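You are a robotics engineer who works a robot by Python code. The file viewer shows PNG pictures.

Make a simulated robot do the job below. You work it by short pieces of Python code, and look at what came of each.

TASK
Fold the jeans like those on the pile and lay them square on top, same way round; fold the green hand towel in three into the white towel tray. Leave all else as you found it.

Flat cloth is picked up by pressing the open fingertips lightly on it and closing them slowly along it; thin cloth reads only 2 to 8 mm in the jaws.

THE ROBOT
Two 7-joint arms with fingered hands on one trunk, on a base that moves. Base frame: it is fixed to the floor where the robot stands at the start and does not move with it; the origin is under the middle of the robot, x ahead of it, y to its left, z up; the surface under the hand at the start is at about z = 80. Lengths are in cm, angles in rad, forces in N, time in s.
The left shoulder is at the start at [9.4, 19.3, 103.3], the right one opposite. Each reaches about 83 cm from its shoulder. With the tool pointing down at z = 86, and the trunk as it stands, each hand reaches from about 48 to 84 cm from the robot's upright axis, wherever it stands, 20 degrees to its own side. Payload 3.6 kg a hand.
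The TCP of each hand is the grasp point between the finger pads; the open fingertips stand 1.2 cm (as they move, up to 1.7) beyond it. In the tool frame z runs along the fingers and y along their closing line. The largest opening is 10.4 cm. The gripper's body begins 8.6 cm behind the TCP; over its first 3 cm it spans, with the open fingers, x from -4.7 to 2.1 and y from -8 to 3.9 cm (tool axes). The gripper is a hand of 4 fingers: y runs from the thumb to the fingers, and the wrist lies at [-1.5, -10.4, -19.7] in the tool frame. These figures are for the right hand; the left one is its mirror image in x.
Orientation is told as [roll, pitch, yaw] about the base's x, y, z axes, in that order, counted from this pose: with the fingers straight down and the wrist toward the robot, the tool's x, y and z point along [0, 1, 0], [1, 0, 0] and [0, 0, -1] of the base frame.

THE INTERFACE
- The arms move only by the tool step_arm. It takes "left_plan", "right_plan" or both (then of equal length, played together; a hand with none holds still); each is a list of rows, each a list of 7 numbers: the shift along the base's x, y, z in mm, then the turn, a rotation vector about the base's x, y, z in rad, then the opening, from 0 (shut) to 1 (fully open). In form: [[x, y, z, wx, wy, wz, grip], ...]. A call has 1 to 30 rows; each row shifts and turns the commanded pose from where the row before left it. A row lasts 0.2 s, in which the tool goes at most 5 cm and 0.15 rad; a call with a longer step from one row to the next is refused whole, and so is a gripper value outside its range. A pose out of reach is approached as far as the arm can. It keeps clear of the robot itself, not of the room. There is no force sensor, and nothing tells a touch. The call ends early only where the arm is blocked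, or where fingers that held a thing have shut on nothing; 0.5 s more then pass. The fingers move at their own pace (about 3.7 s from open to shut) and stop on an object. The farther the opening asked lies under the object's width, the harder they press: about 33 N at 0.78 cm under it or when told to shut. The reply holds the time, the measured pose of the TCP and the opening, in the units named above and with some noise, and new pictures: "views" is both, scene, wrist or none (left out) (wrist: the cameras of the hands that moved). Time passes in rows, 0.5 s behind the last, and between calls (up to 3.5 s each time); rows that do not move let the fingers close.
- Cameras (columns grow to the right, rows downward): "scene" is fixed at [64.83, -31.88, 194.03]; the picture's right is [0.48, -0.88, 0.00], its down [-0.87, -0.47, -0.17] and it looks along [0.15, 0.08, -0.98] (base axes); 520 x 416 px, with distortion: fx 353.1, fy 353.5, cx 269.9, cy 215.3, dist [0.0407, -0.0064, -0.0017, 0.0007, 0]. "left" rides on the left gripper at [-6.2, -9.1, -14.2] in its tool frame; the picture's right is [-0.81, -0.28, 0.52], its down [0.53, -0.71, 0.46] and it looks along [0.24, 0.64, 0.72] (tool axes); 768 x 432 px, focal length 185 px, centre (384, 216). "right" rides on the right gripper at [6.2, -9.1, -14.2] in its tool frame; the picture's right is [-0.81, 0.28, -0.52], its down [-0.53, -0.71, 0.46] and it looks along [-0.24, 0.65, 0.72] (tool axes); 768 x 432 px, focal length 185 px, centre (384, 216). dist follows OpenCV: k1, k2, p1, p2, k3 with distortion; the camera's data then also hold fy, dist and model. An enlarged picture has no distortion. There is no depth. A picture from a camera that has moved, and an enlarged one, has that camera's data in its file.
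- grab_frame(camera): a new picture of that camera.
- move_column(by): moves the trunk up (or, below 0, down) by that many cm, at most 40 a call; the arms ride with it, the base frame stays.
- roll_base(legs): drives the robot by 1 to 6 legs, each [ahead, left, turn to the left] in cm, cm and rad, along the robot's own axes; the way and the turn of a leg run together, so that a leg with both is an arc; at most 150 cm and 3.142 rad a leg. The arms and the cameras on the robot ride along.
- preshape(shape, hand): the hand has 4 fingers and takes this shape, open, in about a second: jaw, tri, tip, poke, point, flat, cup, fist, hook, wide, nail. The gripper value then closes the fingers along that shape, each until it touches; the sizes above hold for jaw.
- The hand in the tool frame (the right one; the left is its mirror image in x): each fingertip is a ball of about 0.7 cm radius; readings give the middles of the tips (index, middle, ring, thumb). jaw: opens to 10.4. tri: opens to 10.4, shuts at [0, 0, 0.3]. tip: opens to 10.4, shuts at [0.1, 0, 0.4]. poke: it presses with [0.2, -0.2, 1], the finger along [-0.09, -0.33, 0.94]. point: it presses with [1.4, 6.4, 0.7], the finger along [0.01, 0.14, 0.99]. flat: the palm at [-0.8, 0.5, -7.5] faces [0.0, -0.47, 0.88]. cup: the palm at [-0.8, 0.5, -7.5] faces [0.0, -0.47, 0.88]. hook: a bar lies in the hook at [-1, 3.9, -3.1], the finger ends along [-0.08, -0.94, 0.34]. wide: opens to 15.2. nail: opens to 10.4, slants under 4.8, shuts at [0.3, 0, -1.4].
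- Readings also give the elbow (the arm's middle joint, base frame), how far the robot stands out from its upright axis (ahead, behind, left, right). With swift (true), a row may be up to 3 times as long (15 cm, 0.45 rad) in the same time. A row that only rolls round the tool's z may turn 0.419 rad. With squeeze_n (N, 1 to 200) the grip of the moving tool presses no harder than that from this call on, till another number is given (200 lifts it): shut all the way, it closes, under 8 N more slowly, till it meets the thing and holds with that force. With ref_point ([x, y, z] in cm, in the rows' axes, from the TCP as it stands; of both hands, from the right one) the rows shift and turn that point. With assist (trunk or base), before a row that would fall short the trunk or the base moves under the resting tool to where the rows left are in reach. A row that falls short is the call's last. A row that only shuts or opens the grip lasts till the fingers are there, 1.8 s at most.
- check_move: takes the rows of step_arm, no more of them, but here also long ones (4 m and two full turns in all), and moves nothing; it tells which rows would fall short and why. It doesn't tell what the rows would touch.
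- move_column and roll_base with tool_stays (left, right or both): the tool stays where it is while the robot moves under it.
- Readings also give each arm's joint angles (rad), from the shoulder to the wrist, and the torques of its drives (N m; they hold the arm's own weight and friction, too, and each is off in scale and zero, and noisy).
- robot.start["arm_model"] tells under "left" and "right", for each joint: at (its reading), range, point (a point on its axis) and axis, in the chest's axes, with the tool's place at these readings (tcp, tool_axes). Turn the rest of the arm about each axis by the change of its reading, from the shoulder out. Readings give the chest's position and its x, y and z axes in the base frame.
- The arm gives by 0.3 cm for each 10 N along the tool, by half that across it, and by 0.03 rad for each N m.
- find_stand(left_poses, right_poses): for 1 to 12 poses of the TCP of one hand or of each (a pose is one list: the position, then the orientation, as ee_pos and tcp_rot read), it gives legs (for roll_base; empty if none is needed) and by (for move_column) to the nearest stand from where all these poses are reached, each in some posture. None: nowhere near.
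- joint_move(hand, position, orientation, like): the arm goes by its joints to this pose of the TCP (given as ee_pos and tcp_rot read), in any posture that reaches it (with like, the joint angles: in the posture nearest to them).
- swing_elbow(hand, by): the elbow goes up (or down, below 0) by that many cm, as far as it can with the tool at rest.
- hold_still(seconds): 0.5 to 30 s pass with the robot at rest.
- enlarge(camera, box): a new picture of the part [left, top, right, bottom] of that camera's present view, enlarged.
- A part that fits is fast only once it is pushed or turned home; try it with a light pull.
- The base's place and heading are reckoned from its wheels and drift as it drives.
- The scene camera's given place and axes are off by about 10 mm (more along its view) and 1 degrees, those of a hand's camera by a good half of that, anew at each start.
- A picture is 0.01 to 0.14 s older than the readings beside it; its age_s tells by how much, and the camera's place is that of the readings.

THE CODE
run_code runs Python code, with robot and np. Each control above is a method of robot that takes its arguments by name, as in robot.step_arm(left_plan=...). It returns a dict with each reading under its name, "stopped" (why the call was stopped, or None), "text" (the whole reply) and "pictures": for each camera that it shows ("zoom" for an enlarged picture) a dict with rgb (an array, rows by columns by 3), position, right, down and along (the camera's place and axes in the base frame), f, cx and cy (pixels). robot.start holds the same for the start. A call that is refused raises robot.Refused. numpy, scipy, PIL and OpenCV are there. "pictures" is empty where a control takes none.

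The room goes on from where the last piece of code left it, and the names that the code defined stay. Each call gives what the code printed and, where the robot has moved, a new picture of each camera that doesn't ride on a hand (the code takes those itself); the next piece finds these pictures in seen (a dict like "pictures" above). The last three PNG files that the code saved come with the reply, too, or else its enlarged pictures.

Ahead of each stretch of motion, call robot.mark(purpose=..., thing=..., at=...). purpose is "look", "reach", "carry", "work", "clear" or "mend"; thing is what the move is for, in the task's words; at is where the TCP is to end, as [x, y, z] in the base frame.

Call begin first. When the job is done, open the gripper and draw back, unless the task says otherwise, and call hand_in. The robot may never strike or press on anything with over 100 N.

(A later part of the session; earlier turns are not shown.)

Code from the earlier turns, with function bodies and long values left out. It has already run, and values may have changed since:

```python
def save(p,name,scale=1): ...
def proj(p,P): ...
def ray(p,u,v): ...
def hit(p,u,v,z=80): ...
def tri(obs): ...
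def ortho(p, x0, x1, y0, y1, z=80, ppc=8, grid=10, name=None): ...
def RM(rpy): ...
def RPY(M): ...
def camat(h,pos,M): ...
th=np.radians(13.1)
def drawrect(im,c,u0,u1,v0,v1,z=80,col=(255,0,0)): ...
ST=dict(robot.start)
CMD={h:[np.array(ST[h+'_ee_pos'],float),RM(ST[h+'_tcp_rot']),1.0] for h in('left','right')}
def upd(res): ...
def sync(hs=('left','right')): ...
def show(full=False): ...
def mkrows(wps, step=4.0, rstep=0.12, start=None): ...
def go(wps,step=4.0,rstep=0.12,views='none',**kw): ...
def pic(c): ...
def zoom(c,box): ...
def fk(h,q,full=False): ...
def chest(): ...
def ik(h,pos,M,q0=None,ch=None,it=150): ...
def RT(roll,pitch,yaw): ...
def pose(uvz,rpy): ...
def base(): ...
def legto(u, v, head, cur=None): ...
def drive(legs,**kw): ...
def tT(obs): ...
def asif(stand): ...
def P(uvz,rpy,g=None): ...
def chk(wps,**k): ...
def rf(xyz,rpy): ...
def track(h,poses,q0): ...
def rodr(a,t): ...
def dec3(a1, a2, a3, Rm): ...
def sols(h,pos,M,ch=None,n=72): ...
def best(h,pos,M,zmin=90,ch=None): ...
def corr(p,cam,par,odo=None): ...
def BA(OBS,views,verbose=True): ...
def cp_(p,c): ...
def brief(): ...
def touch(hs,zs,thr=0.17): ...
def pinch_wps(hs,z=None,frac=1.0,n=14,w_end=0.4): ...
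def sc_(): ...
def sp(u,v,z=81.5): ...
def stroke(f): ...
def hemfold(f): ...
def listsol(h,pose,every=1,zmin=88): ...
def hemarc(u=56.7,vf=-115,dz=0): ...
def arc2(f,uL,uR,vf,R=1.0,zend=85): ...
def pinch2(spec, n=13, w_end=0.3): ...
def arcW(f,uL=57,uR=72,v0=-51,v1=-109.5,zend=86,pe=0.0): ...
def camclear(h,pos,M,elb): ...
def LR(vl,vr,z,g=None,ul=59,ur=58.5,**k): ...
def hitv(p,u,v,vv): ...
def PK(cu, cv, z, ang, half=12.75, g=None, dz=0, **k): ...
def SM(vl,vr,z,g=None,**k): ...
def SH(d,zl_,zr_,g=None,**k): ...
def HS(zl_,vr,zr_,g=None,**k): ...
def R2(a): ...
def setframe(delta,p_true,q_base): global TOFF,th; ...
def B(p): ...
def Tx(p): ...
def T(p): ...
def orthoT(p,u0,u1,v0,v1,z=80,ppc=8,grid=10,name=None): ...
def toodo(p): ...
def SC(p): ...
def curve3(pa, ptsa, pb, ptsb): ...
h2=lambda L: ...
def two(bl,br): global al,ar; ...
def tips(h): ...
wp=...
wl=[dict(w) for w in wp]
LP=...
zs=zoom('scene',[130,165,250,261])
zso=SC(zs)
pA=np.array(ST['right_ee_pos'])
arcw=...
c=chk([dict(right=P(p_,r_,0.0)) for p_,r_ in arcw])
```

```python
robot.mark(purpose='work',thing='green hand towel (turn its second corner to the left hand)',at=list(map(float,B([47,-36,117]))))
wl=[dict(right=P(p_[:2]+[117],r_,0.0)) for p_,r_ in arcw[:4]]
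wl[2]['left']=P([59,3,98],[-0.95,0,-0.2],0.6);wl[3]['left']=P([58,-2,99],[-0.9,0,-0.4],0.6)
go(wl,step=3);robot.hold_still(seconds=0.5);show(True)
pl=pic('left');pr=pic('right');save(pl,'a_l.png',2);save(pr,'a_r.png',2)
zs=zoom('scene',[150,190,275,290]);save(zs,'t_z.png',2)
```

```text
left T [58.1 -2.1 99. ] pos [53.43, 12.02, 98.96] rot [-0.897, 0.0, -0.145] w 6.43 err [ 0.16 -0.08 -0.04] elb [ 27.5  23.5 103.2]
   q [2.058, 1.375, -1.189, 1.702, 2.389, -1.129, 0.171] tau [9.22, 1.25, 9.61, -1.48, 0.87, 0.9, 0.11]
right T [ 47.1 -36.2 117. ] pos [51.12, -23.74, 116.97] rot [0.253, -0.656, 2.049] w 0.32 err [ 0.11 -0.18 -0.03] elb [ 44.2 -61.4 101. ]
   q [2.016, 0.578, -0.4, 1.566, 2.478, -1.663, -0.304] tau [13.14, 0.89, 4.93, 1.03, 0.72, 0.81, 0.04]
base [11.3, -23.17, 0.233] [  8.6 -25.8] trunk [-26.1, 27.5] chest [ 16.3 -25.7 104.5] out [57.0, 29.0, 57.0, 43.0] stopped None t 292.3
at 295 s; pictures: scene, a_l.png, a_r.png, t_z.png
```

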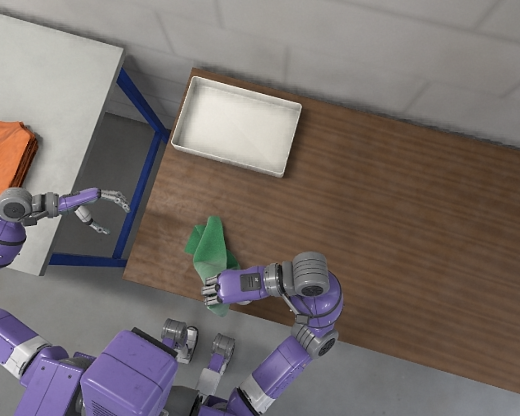

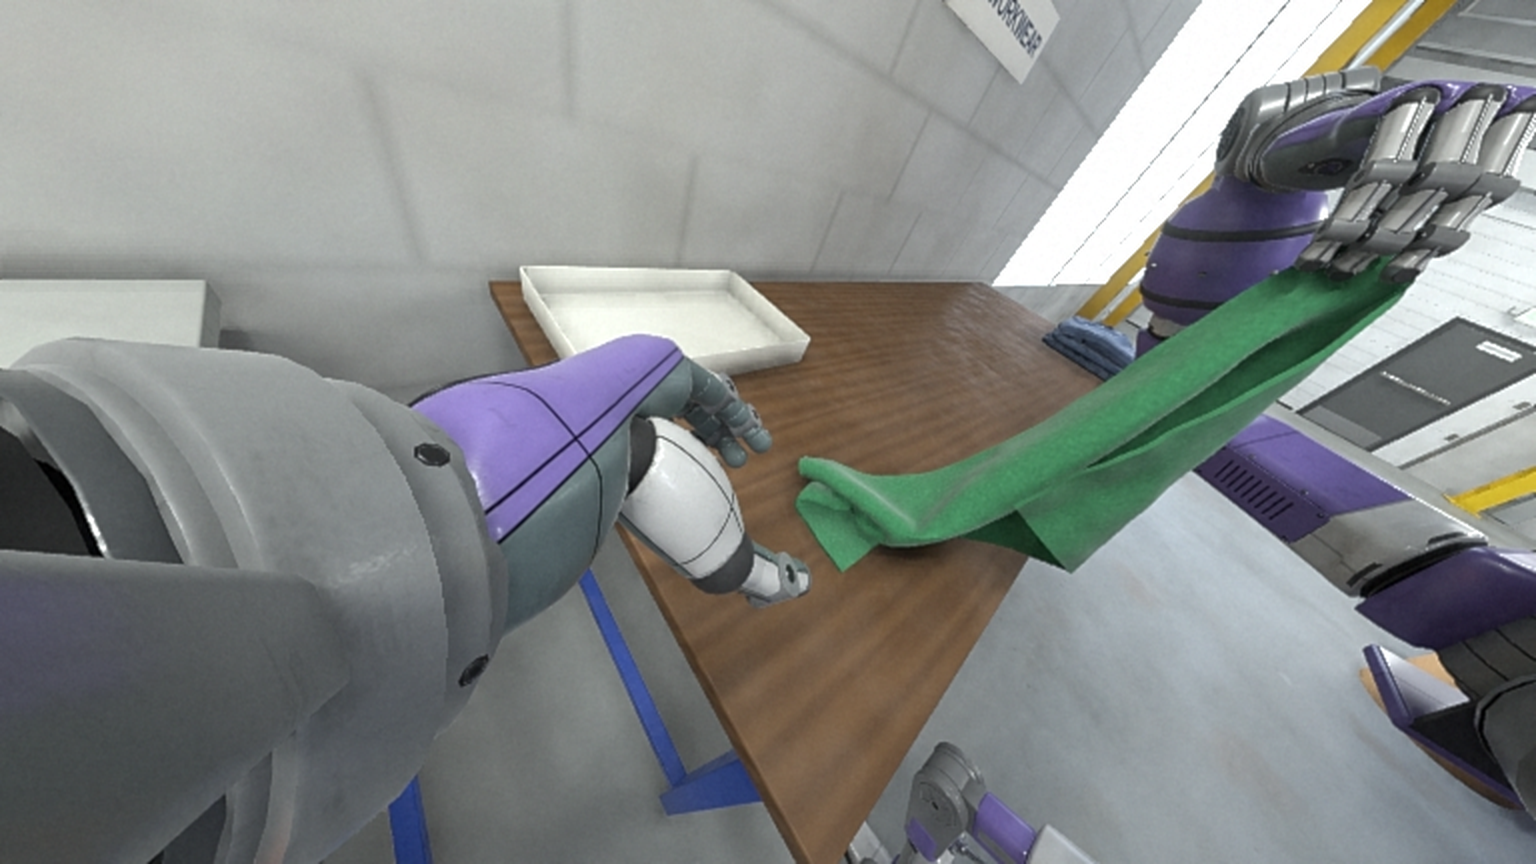

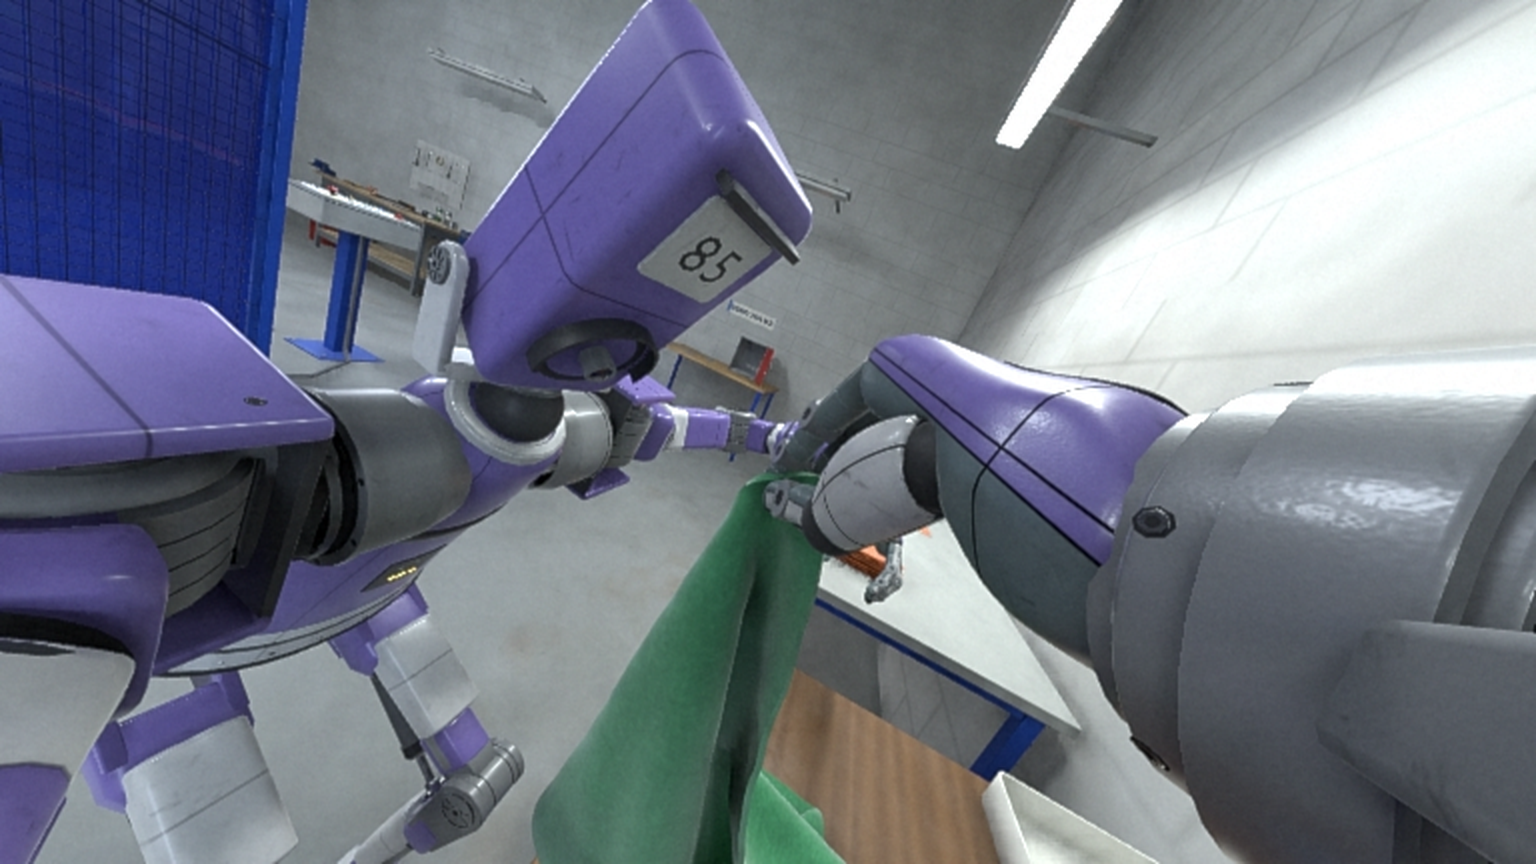

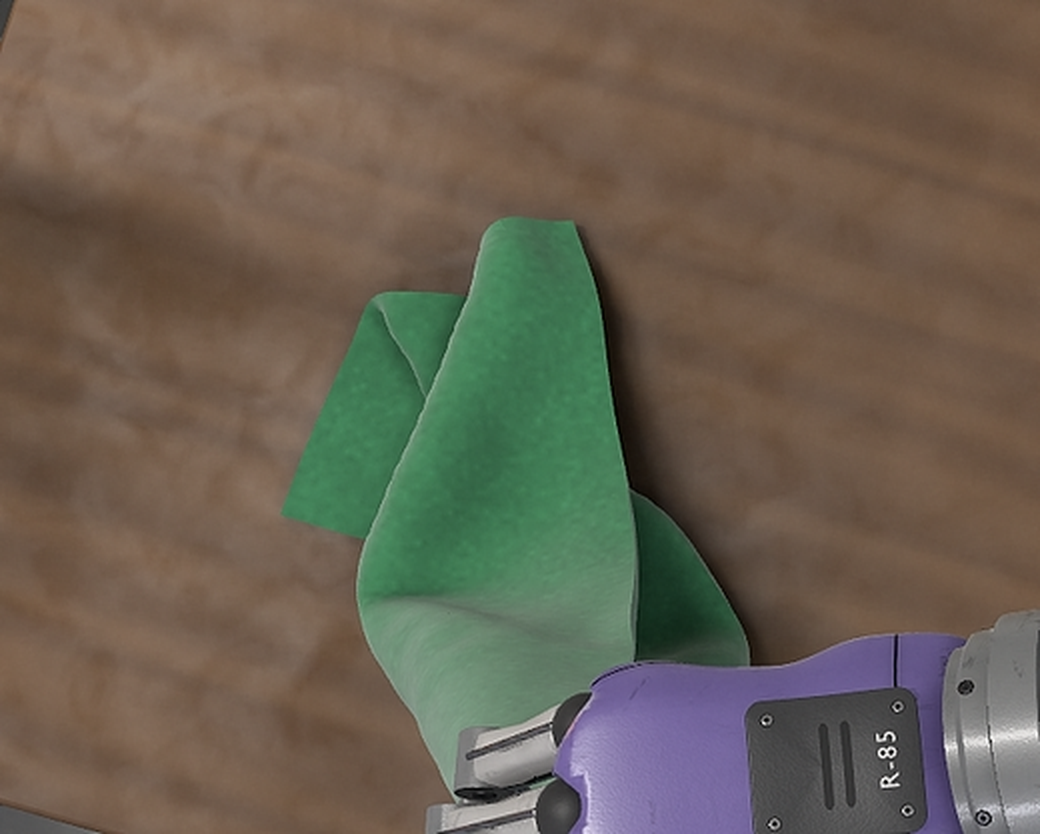

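```python
al=zoom('left',[460,170,680,294]);save(al,'a_zl.png',2)
zs=zoom('scene',[175,255,250,315]);save(zs,'t_z.png',2)
```

```text
at 295 s; pictures: a_zl.png, t_z.png
```

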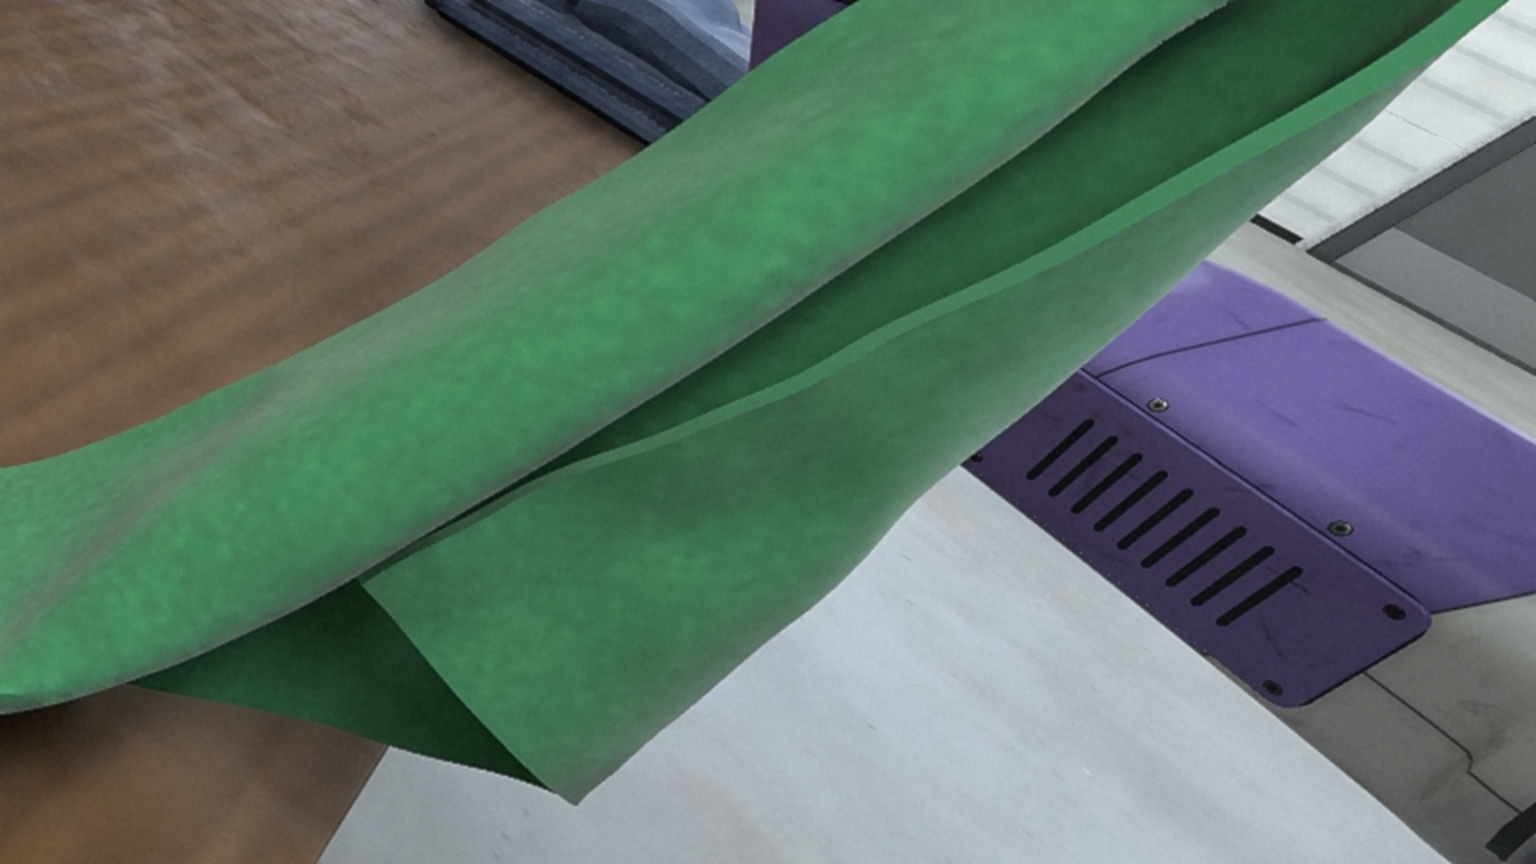

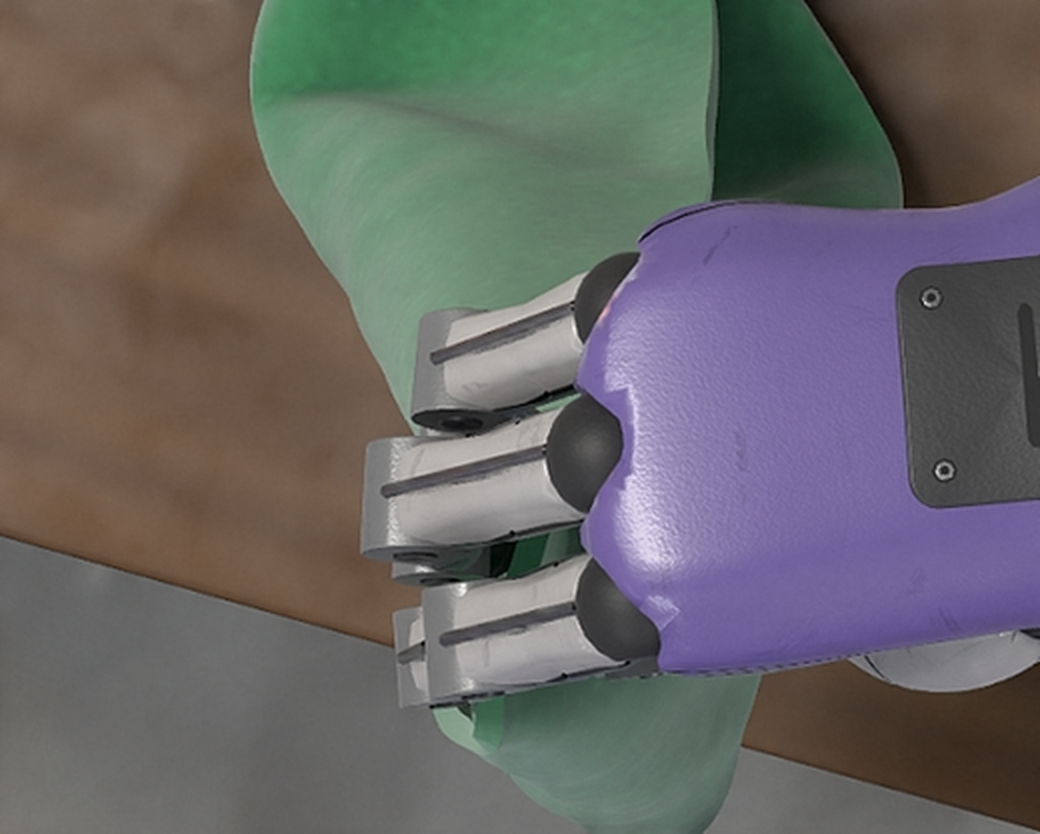

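```python
alc=cp_(al,'left');pA=np.array(ST['right_ee_pos']);prc=cp_(pr,'right');zso=SC(zs)
print('cam',T(alc['position']))
def along(p,x,y,ts):
    d=ray(p,x,y);d=d/np.linalg.norm(d)
    for t in ts:
        X=p['position']+t*d;print('  ',t,T(X),'dist to TCP %.1f'%np.linalg.norm(X-pA),'scene',(np.array(proj(zso,X))*2).round(),'right',(np.array(proj(prc,X))*2).round())
print('B');along(alc,362/2,581/2,range(42,58,2))
print('fold bottom');along(alc,577/2,805/2,range(44,62,3))
print('body edge by B');along(alc,362/2,575/2,range(38,50,2))
```

```text
cam [ 52.2   8.4 113. ]
B
   42 [ 48.4 -28.6  93.7] dist to TCP 24.5 scene [382. 356.] right [699. 726.]
   44 [ 48.2 -30.4  92.7] dist to TCP 24.9 scene [470. 386.] right [683. 754.]
   46 [ 48.  -32.2  91.8] dist to TCP 25.5 scene [557. 417.] right [665. 785.]
   48 [ 47.9 -33.9  90.9] dist to TCP 26.2 scene [643. 446.] right [645. 819.]
   50 [ 47.7 -35.7  90. ] dist to TCP 27.0 scene [727. 476.] right [623. 858.]
   52 [ 47.5 -37.5  89.1] dist to TCP 28.0 scene [810. 504.] right [598. 901.]
   54 [ 47.3 -39.2  88.1] dist to TCP 29.0 scene [892. 533.] right [569. 951.]
   56 [ 47.1 -41.   87.2] dist to TCP 30.1 scene [972. 561.] right [ 536. 1008.]
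fold bottom
   44 [ 41.7 -29.1  92.6] dist to TCP 26.0 scene [315. 686.] right [623. 694.]
   47 [ 41.  -31.6  91.2] dist to TCP 26.9 scene [437. 748.] right [590. 729.]
   50 [ 40.2 -34.2  89.8] dist to TCP 28.1 scene [557. 809.] right [551. 769.]
   53 [ 39.5 -36.7  88.4] dist to TCP 29.6 scene [673. 868.] right [506. 815.]
   56 [ 38.8 -39.3  87. ] dist to TCP 31.3 scene [788. 926.] right [452. 870.]
   59 [ 38.1 -41.8  85.6] dist to TCP 33.1 scene [899. 983.] right [389. 936.]
body edge by B
   38 [ 48.9 -25.2  95.6] dist to TCP 24.1 scene [203. 289.] right [728. 678.]
   40 [ 48.7 -26.9  94.7] dist to TCP 24.2 scene [295. 320.] right [715. 701.]
   42 [ 48.5 -28.7  93.8] dist to TCP 24.4 scene [385. 351.] right [700. 727.]
   44 [ 48.3 -30.5  92.8] dist to TCP 24.8 scene [474. 382.] right [684. 755.]
   46 [ 48.2 -32.2  91.9] dist to TCP 25.4 scene [561. 412.] right [667. 786.]
   48 [ 48. -34.  91.] dist to TCP 26.1 scene [647. 442.] right [647. 820.]
at 295 s; pictures: none, as the robot has not moved
```

```python
al1=alc
wp=[dict(left=P([44,-20,98],[-1.0,0,-0.45],0.45))]
print(best('left',*wp[0]['left'][:2]),best('left',*P([44,-33,98],[-1.0,0,-0.45])[:2]),best('left',*P([44,-30,92],[-1.0,0,-0.45])[:2]))
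c=chk(wp)
if 'every row' in c['text']:
    robot.mark(purpose='reach',thing='green hand towel (second corner)',at=list(map(float,B([44,-20,98]))))
    go(wp);show(True)
    pl=pic('left');pr=pic('right');save(pl,'a_l.png',2);save(pr,'a_r.png',2)
```

```text
+1: m0.04 q[ 1.15  1.03 -0.16  2.48 -1.37  1.08 -2.1 ] ez91 | -1: m0.04 q[ 1.15  1.03 -0.16  2.48  1.78 -1.08  1.04] ez91 +1: m0.03 q[ 1.6   0.65 -0.74  2.48 -1.9   1.13 -1.62] ez90 | -1: m0.03 q[ 1.6   0.65 -0.74  2.48  1.24 -1.13  1.52] ez90 +1: m0.00 q[ 1.47  0.9  -0.86  2.51 -1.93  0.86 -1.77] ez91 | -1: m0.00 q[ 1.47  0.9  -0.86  2.51  1.22 -0.86  1.37] ez91
every row is in reach
left T [ 44.1 -20.1  98. ] pos [44.28, -8.87, 97.95] rot [-1.002, 0.0, -0.201] w 4.65 err [ 0.13 -0.07 -0.05] elb [ 26.3  23.8 102.9]
   q [1.993, 1.414, -1.176, 2.473, 2.035, -0.623, 0.834] tau [6.55, 0.92, 7.14, -2.86, 0.34, 1.12, 0.03]
right T [ 47.1 -36.2 117. ] pos [51.11, -23.71, 116.95] rot [0.253, -0.646, 2.049] w 0.32 err [ 0.1  -0.15 -0.05] elb [ 44.2 -61.4 101.1]
   q [2.021, 0.576, -0.403, 1.564, 2.477, -1.669, -0.302] tau [13.38, 1.82, 4.67, 1.23, 0.63, 0.85, 0.05]
base [11.29, -23.17, 0.233] [  8.6 -25.8] trunk [-26.1, 27.5] chest [ 16.3 -25.7 104.5] out [56.0, 29.0, 56.0, 43.0] stopped None t 296.5
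at 297 s; pictures: scene, a_l.png, a_r.png
```

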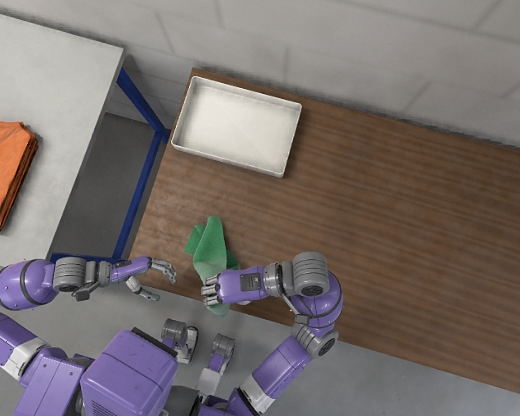

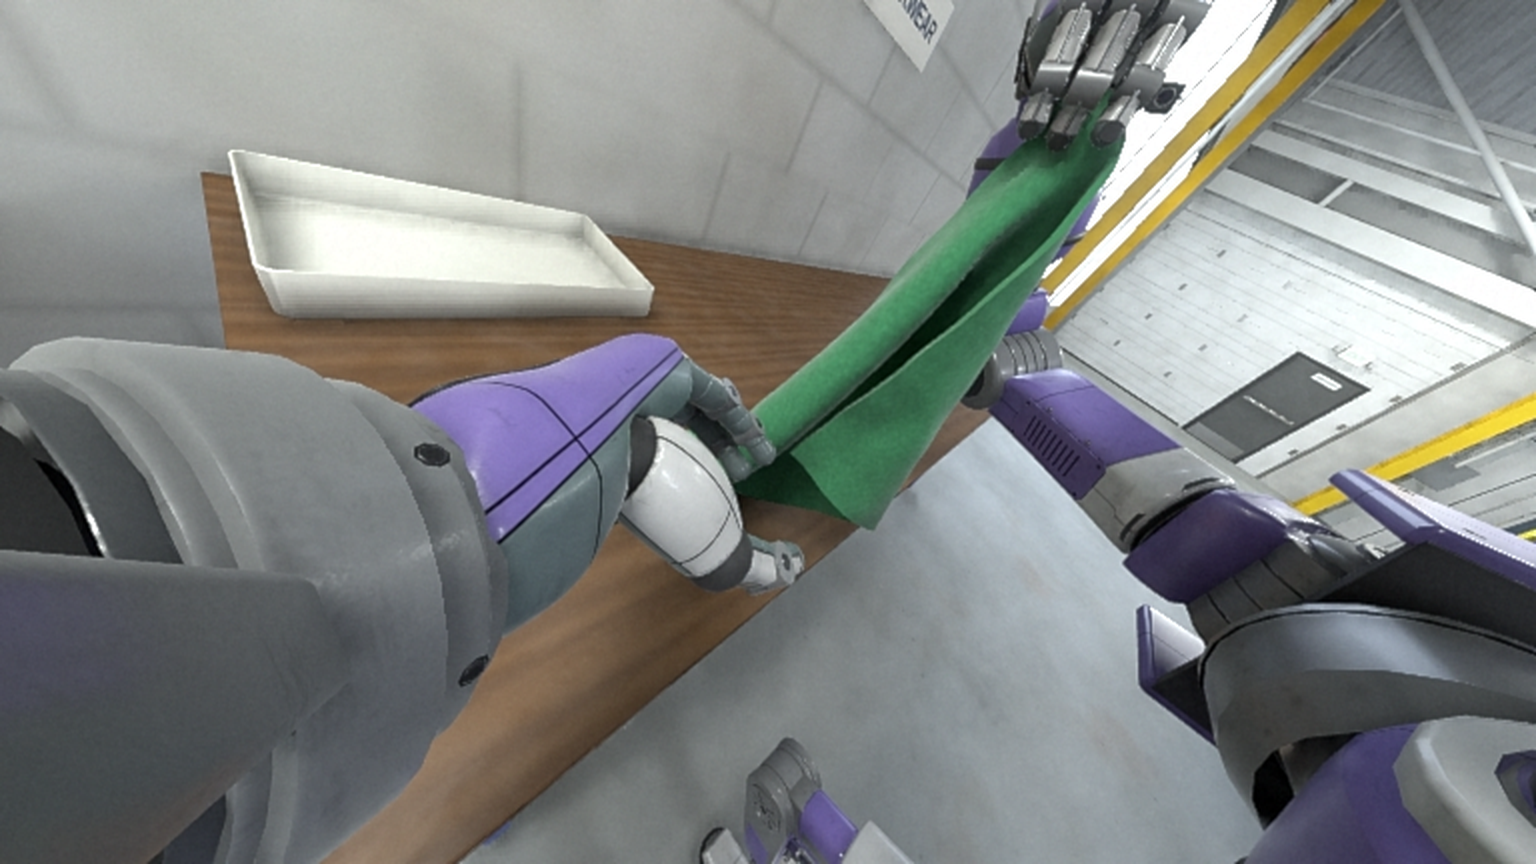

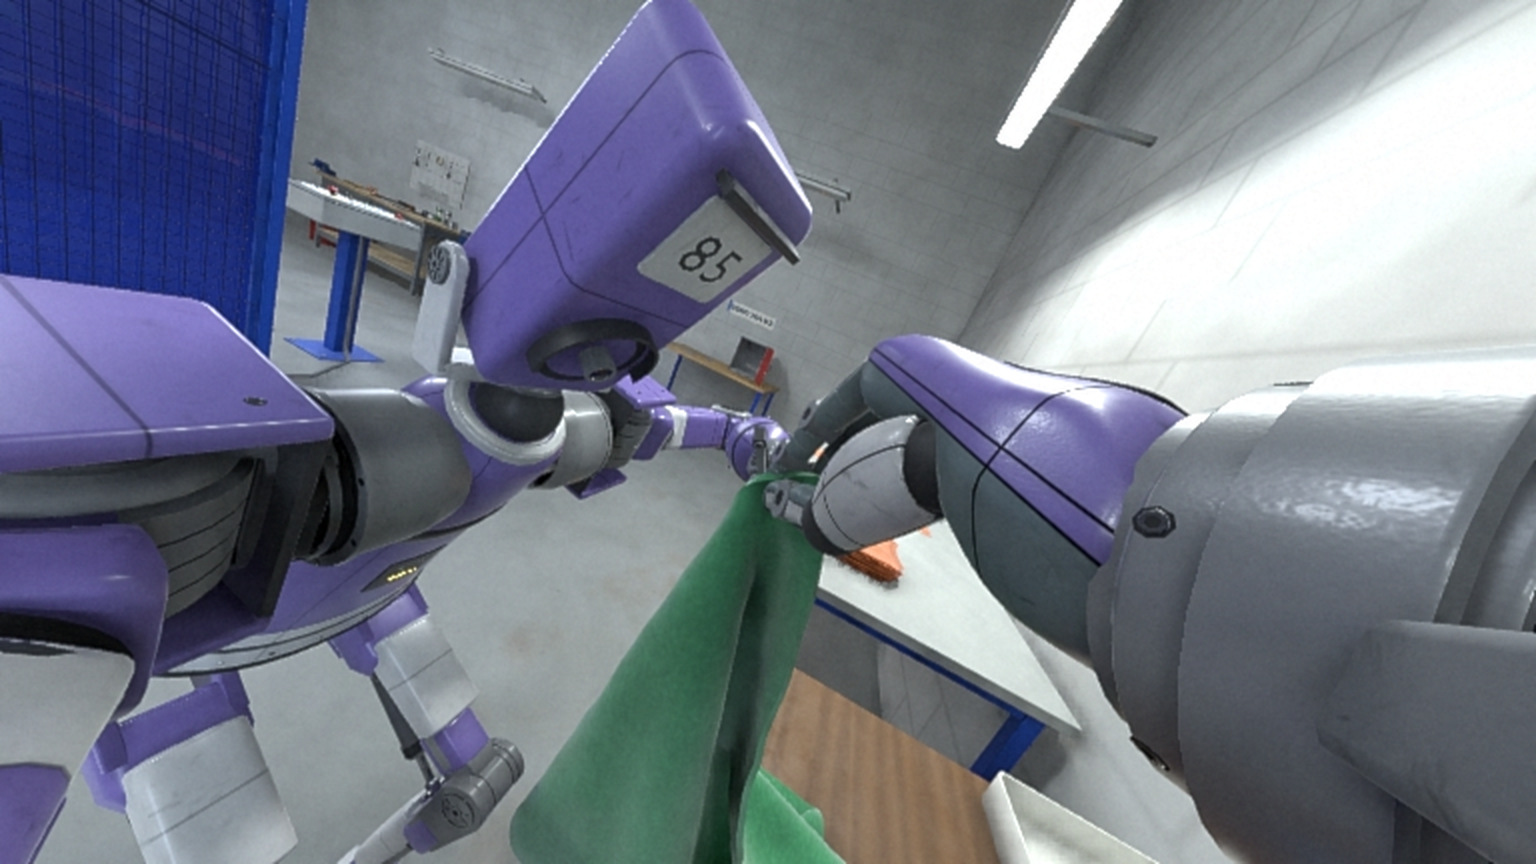

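```python
al=zoom('left',[350,150,560,268]);save(al,'a_zl.png',2);pr=pic('right');save(pr,'a_r.png',2)
for u0 in(2,-2,-6):
    f=asif((u0,-26))
    print(u0,'R',best('right',*f([47,-36,117],[0.25,-0.65,1.8])[:2]))
    print('   L',best('left',*f([46,-32,97],[-1.0,0,-0.6])[:2]))
```

```text
2 R +1: m0.41 q[ 2.54  0.76 -1.37  1.25 -0.16  1.59  2.27] ez112 | -1: m0.28 q[ 2.21  0.61 -0.73  1.25  2.58 -1.71 -0.58] ez106
   L +1: m0.47 q[ 1.64  0.59 -0.75  2.04 -1.55  1.08 -2.19] ez91 | -1: m0.47 q[ 1.64  0.59 -0.75  2.04  1.59 -1.08  0.95] ez91
-2 R +1: m0.30 q[ 2.63  0.63 -1.59  0.98 -0.05  1.71  2.14] ez114 | -1: m0.21 q[ 2.32  0.54 -0.87  0.98  2.6  -1.8  -0.72] ez108
   L +1: m0.64 q[ 1.68  0.55 -0.77  1.87 -1.5   1.1  -2.32] ez91 | -1: m0.64 q[ 1.68  0.55 -0.77  1.87  1.64 -1.1   0.83] ez91
-6 R +1: m0.08 q[ 2.62  0.41 -1.66  0.55 -0.01  1.92  2.07] ez115 | -1: m0.06 q[ 2.73  0.38 -2.13  0.55 -2.78 -1.94 -1.2 ] ez117
   L +1: m0.57 q[ 1.69  0.45 -0.7   1.68 -1.51  1.18 -2.43] ez91 | -1: m0.83 q[ 1.74  0.49 -0.79  1.68  1.69 -1.12  0.7 ] ez92
at 297 s; pictures: a_zl.png, a_r.png
```

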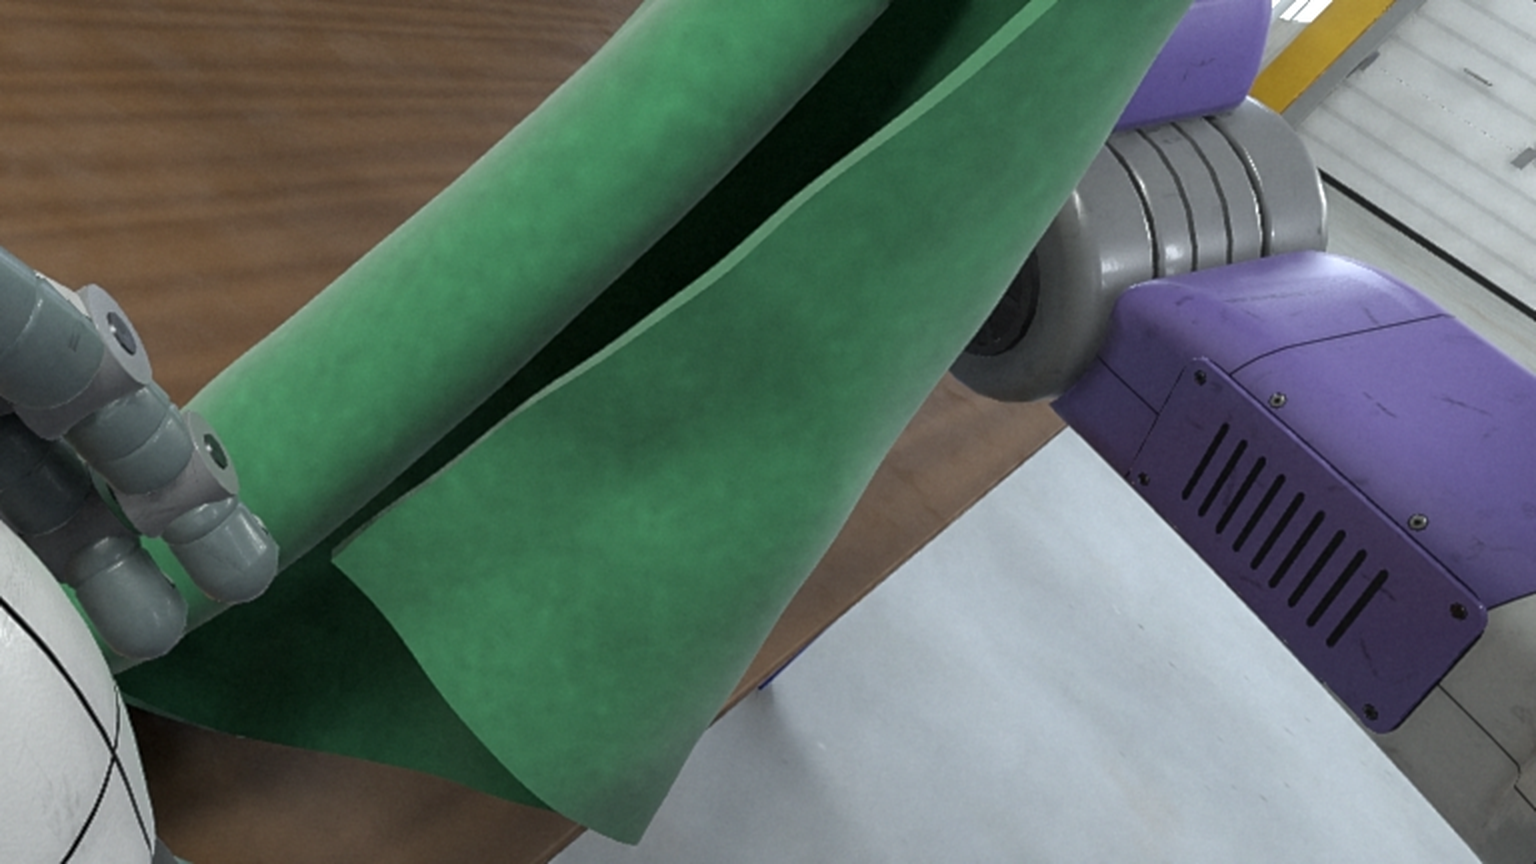

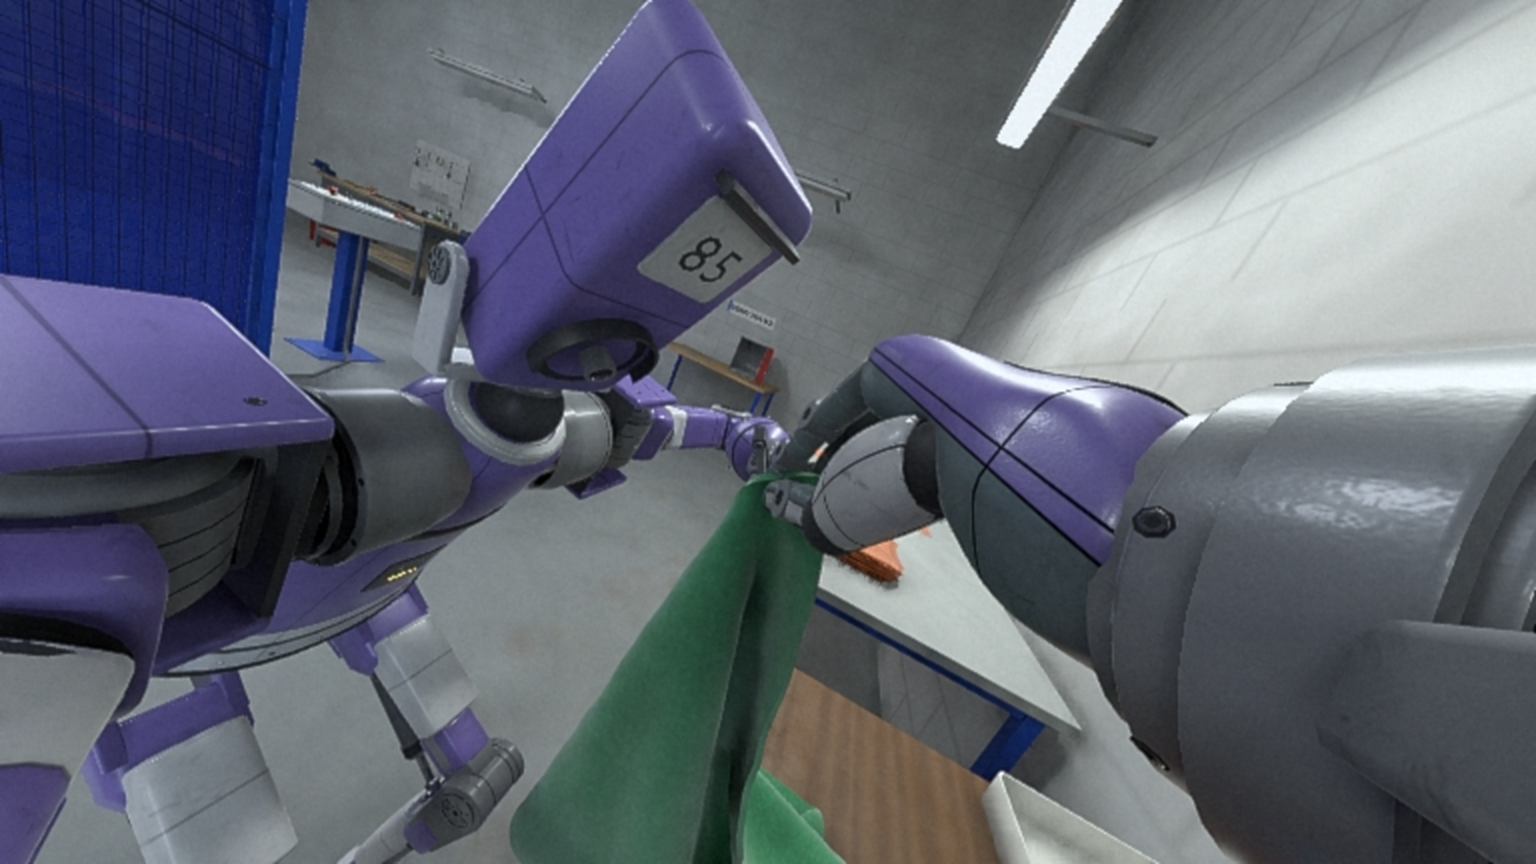

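```python
alc=cp_(al,'left');prc=cp_(pr,'right');pA=np.array(ST['right_ee_pos'])
print('B',tT([(al1,362/2,581/2),(alc,333/2,558/2)]))
print('fold',tT([(al1,577/2,805/2),(alc,637/2,845/2)]),tT([(prc,513/2,835/2),(alc,637/2,845/2)]))
print('edge',*curve3(alc,h2([(420,490),(520,412),(640,335),(760,240),(880,143),(1000,48)]),al1,h2([(362,581),(440,537),(540,482),(650,450),(780,398),(900,337),(1100,242),(1300,135),(1480,20)])),sep='\n')
print('body',*curve3(alc,h2([(190,632),(290,560),(440,440),(600,295),(760,130)]),al1,h2([(0,713),(130,682),(260,628),(360,577),(550,460),(700,370),(900,230),(1100,88),(1225,3)])),sep='\n')
print('cam',T(alc['position']));along(alc,333/2,558/2,range(28,38,1))
```

```text
B (array([ 48.3, -30.1,  92.9]), [0.01, 0.01])
fold (array([ 39.7, -36.4,  88.7]), [0.09, 0.09]) (array([ 40.2, -37.1,  88.1]), [0.46, 0.46])
edge
(array([ 47.8, -31. ,  95.2]), np.float64(0.5))
(array([ 47.3, -31.8,  97.8]), np.float64(0.4))
(array([ 46.3, -32. , 100.7]), np.float64(0.2))
(array([ 45.7, -32.3, 103.4]), np.float64(0.7))
(array([ 45.3, -32.8, 105.8]), np.float64(0.9))
(array([ 44.9, -33.4, 107.9]), np.float64(2.3))
body
(array([ 49.2, -27.8,  90.3]), np.float64(0.7))
(array([ 48.5, -28.8,  93. ]), np.float64(0.7))
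(array([ 48. , -30.7,  96.7]), np.float64(0.4))
(array([ 47.5, -32. , 100.8]), np.float64(0.3))
(array([ 47.2, -33.2, 104.7]), np.float64(1.2))
cam [ 39.4  -8.  111.2]
   28 [ 47.7 -28.6  94.2] dist to TCP 24.0 scene [365. 393.] right [693. 716.]
   29 [ 48.  -29.4  93.6] dist to TCP 24.4 scene [410. 387.] right [690. 732.]
   30 [ 48.2 -30.1  92.9] dist to TCP 24.8 scene [454. 382.] right [686. 748.]
   31 [ 48.5 -30.8  92.3] dist to TCP 25.2 scene [498. 376.] right [682. 766.]
   32 [ 48.8 -31.6  91.7] dist to TCP 25.7 scene [541. 371.] right [678. 784.]
   33 [ 49.1 -32.3  91.1] dist to TCP 26.2 scene [583. 366.] right [673. 802.]
   34 [ 49.4 -33.   90.5] dist to TCP 26.7 scene [626. 361.] right [669. 822.]
   35 [ 49.7 -33.8  89.9] dist to TCP 27.3 scene [667. 355.] right [664. 843.]
   36 [ 50.  -34.5  89.3] dist to TCP 27.9 scene [708. 350.] right [659. 865.]
   37 [ 50.3 -35.2  88.7] dist to TCP 28.5 scene [749. 345.] right [654. 887.]
at 297 s; pictures: none, as the robot has not moved
```

```python
robot.mark(purpose='reach',thing='green hand towel (second corner)',at=list(map(float,B([41,-20,93]))))
lg=legto(-2.5,-26.5,th);print(lg)
drive([lg],tool_stays='both');CMD['right'][2]=0.0;CMD['left'][2]=0.45
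show(True)
wp=[dict(right=P([41.5,-35,112],[0.25,-0.65,1.8],0.0),left=P([41,-19,93.5],[-1.0,0,-0.45],0.45))]
c=chk(wp)
if 'every row' in c['text']:
    go(wp,step=1.2);robot.hold_still(seconds=1.0);show(True)
    pl=pic('left');pr=pic('right');save(pl,'a_l.png',2);save(pr,'a_r.png',2)
```

```text
[-11.098795187303434, -0.784917901094281, 0.016638132011257134]
left T [ 44.4 -19.9  98. ] pos [44.51, -8.64, 97.97] rot [-1.002, 0.002, -0.196] w 4.72 err [0. 0. 0.] elb [ 22.4  20.3 101.5]
   q [2.018, 1.14, -1.215, 2.042, 2.126, -0.756, 0.614] tau [11.94, 0.23, 9.1, -1.09, 0.42, 1.1, -0.01]
right T [ 47.4 -36.  117. ] pos [51.39, -23.49, 117.01] rot [0.248, -0.651, 2.054] w 0.32 err [0. 0. 0.] elb [ 36.6 -55.8 106.3]
   q [2.217, 0.386, -0.489, 0.937, 2.304, -1.923, -0.593] tau [16.11, -0.14, 4.29, 3.86, 0.87, 0.71, 0.05]
base [0.68, -26.72, 0.255] [ -2.6 -26.6] trunk [-26.1, 27.5] chest [  5.5 -26.2 104.5] out [66.0, 29.0, 54.0, 37.0] stopped None t 299.6
every row is in reach
left T [ 41.  -19.   93.5] pos [41.01, -8.57, 93.48] rot [-1.002, 0.0, -0.202] w 4.72 err [ 0.01  0.   -0.02] elb [ 19.   21.9 100.4]
   q [1.885, 1.251, -1.227, 2.171, 2.119, -0.658, 0.525] tau [9.67, 0.78, 9.15, -0.79, 0.39, 1.02, 0.09]
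right T [ 41.4 -35.  111.9] pos [45.38, -24.0, 111.94] rot [0.246, -0.651, 2.054] w 0.32 err [-0.06 -0.05 -0.06] elb [ 34.7 -59.6  98.4]
   q [1.93, 0.51, -0.408, 1.457, 2.356, -1.731, -0.449] tau [14.52, 1.89, 5.05, 1.93, 0.83, 0.69, 0.05]
base [0.67, -26.72, 0.255] [ -2.6 -26.6] trunk [-26.1, 27.5] chest [  5.5 -26.2 104.5] out [60.0, 29.0, 55.0, 41.0] stopped None t 301.9
at 303 s; pictures: scene, a_l.png, a_r.png
```

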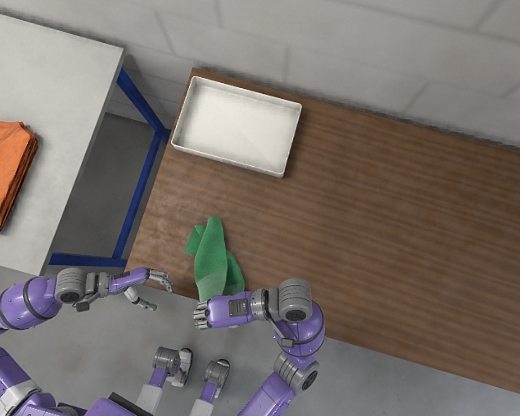

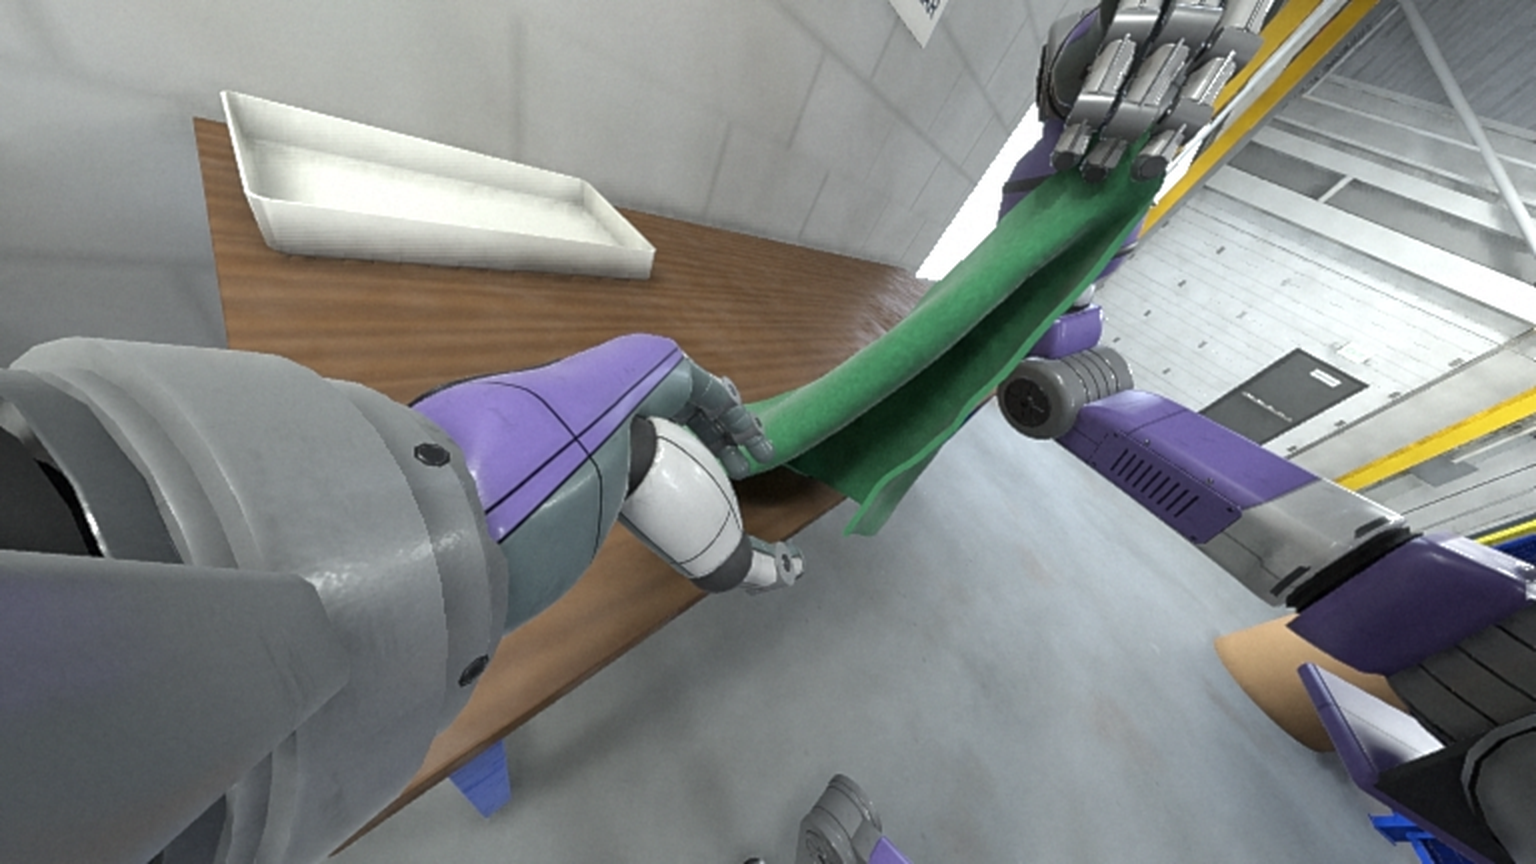

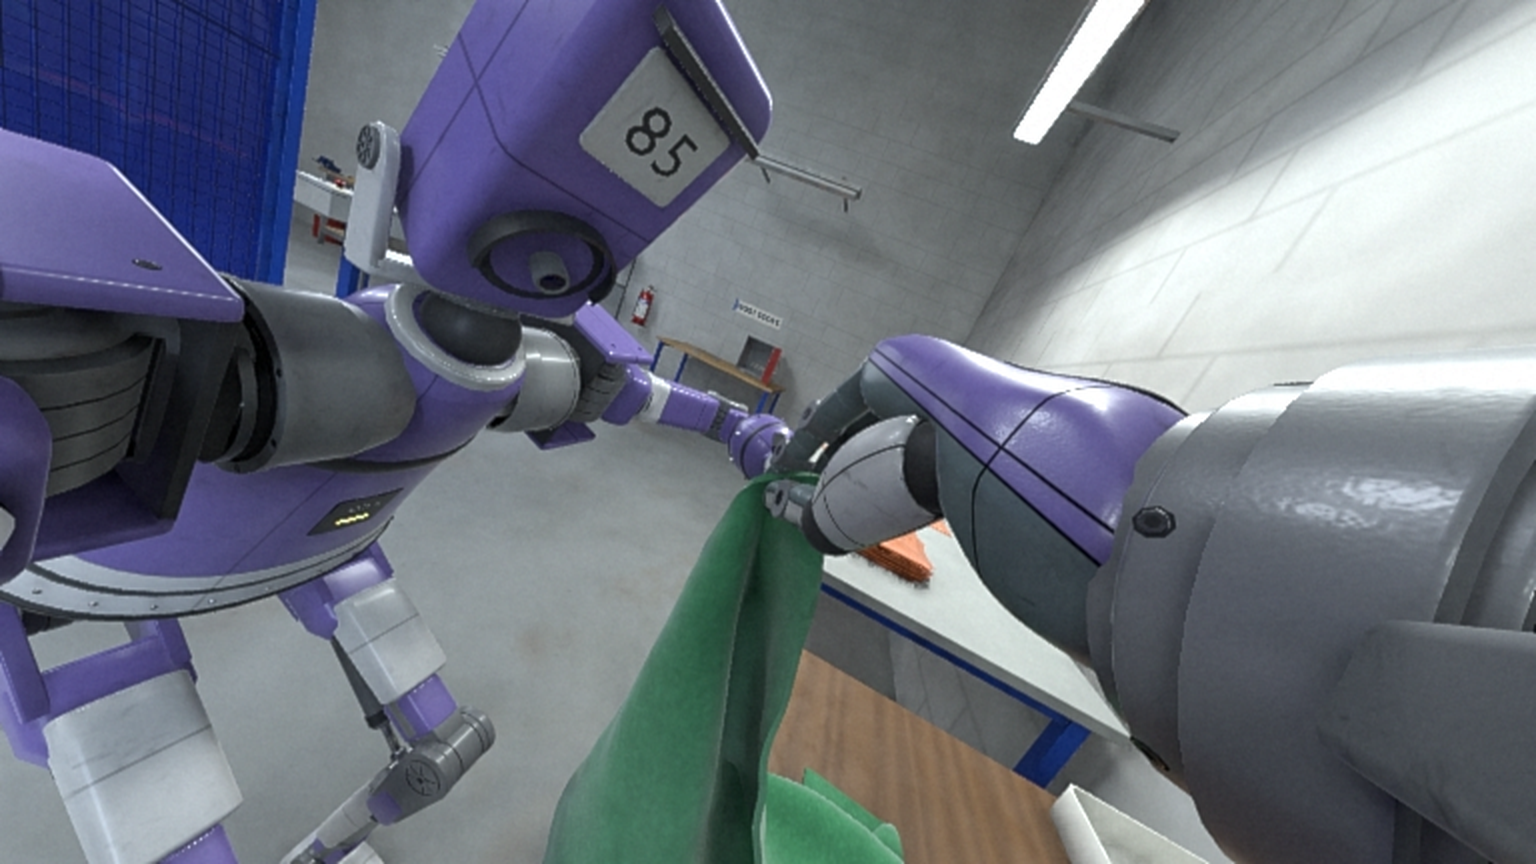

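```python
al=zoom('left',[370,190,530,280]);save(al,'a_zl.png',2)
zs=zoom('scene',[175,285,250,345]);save(zs,'t_z.png',2)
alc=cp_(al,'left');pA=np.array(ST['right_ee_pos']);zso=SC(zs);pr=pic('right');prc=cp_(pr,'right')
```

```text
at 307 s; pictures: a_zl.png, t_z.png
```

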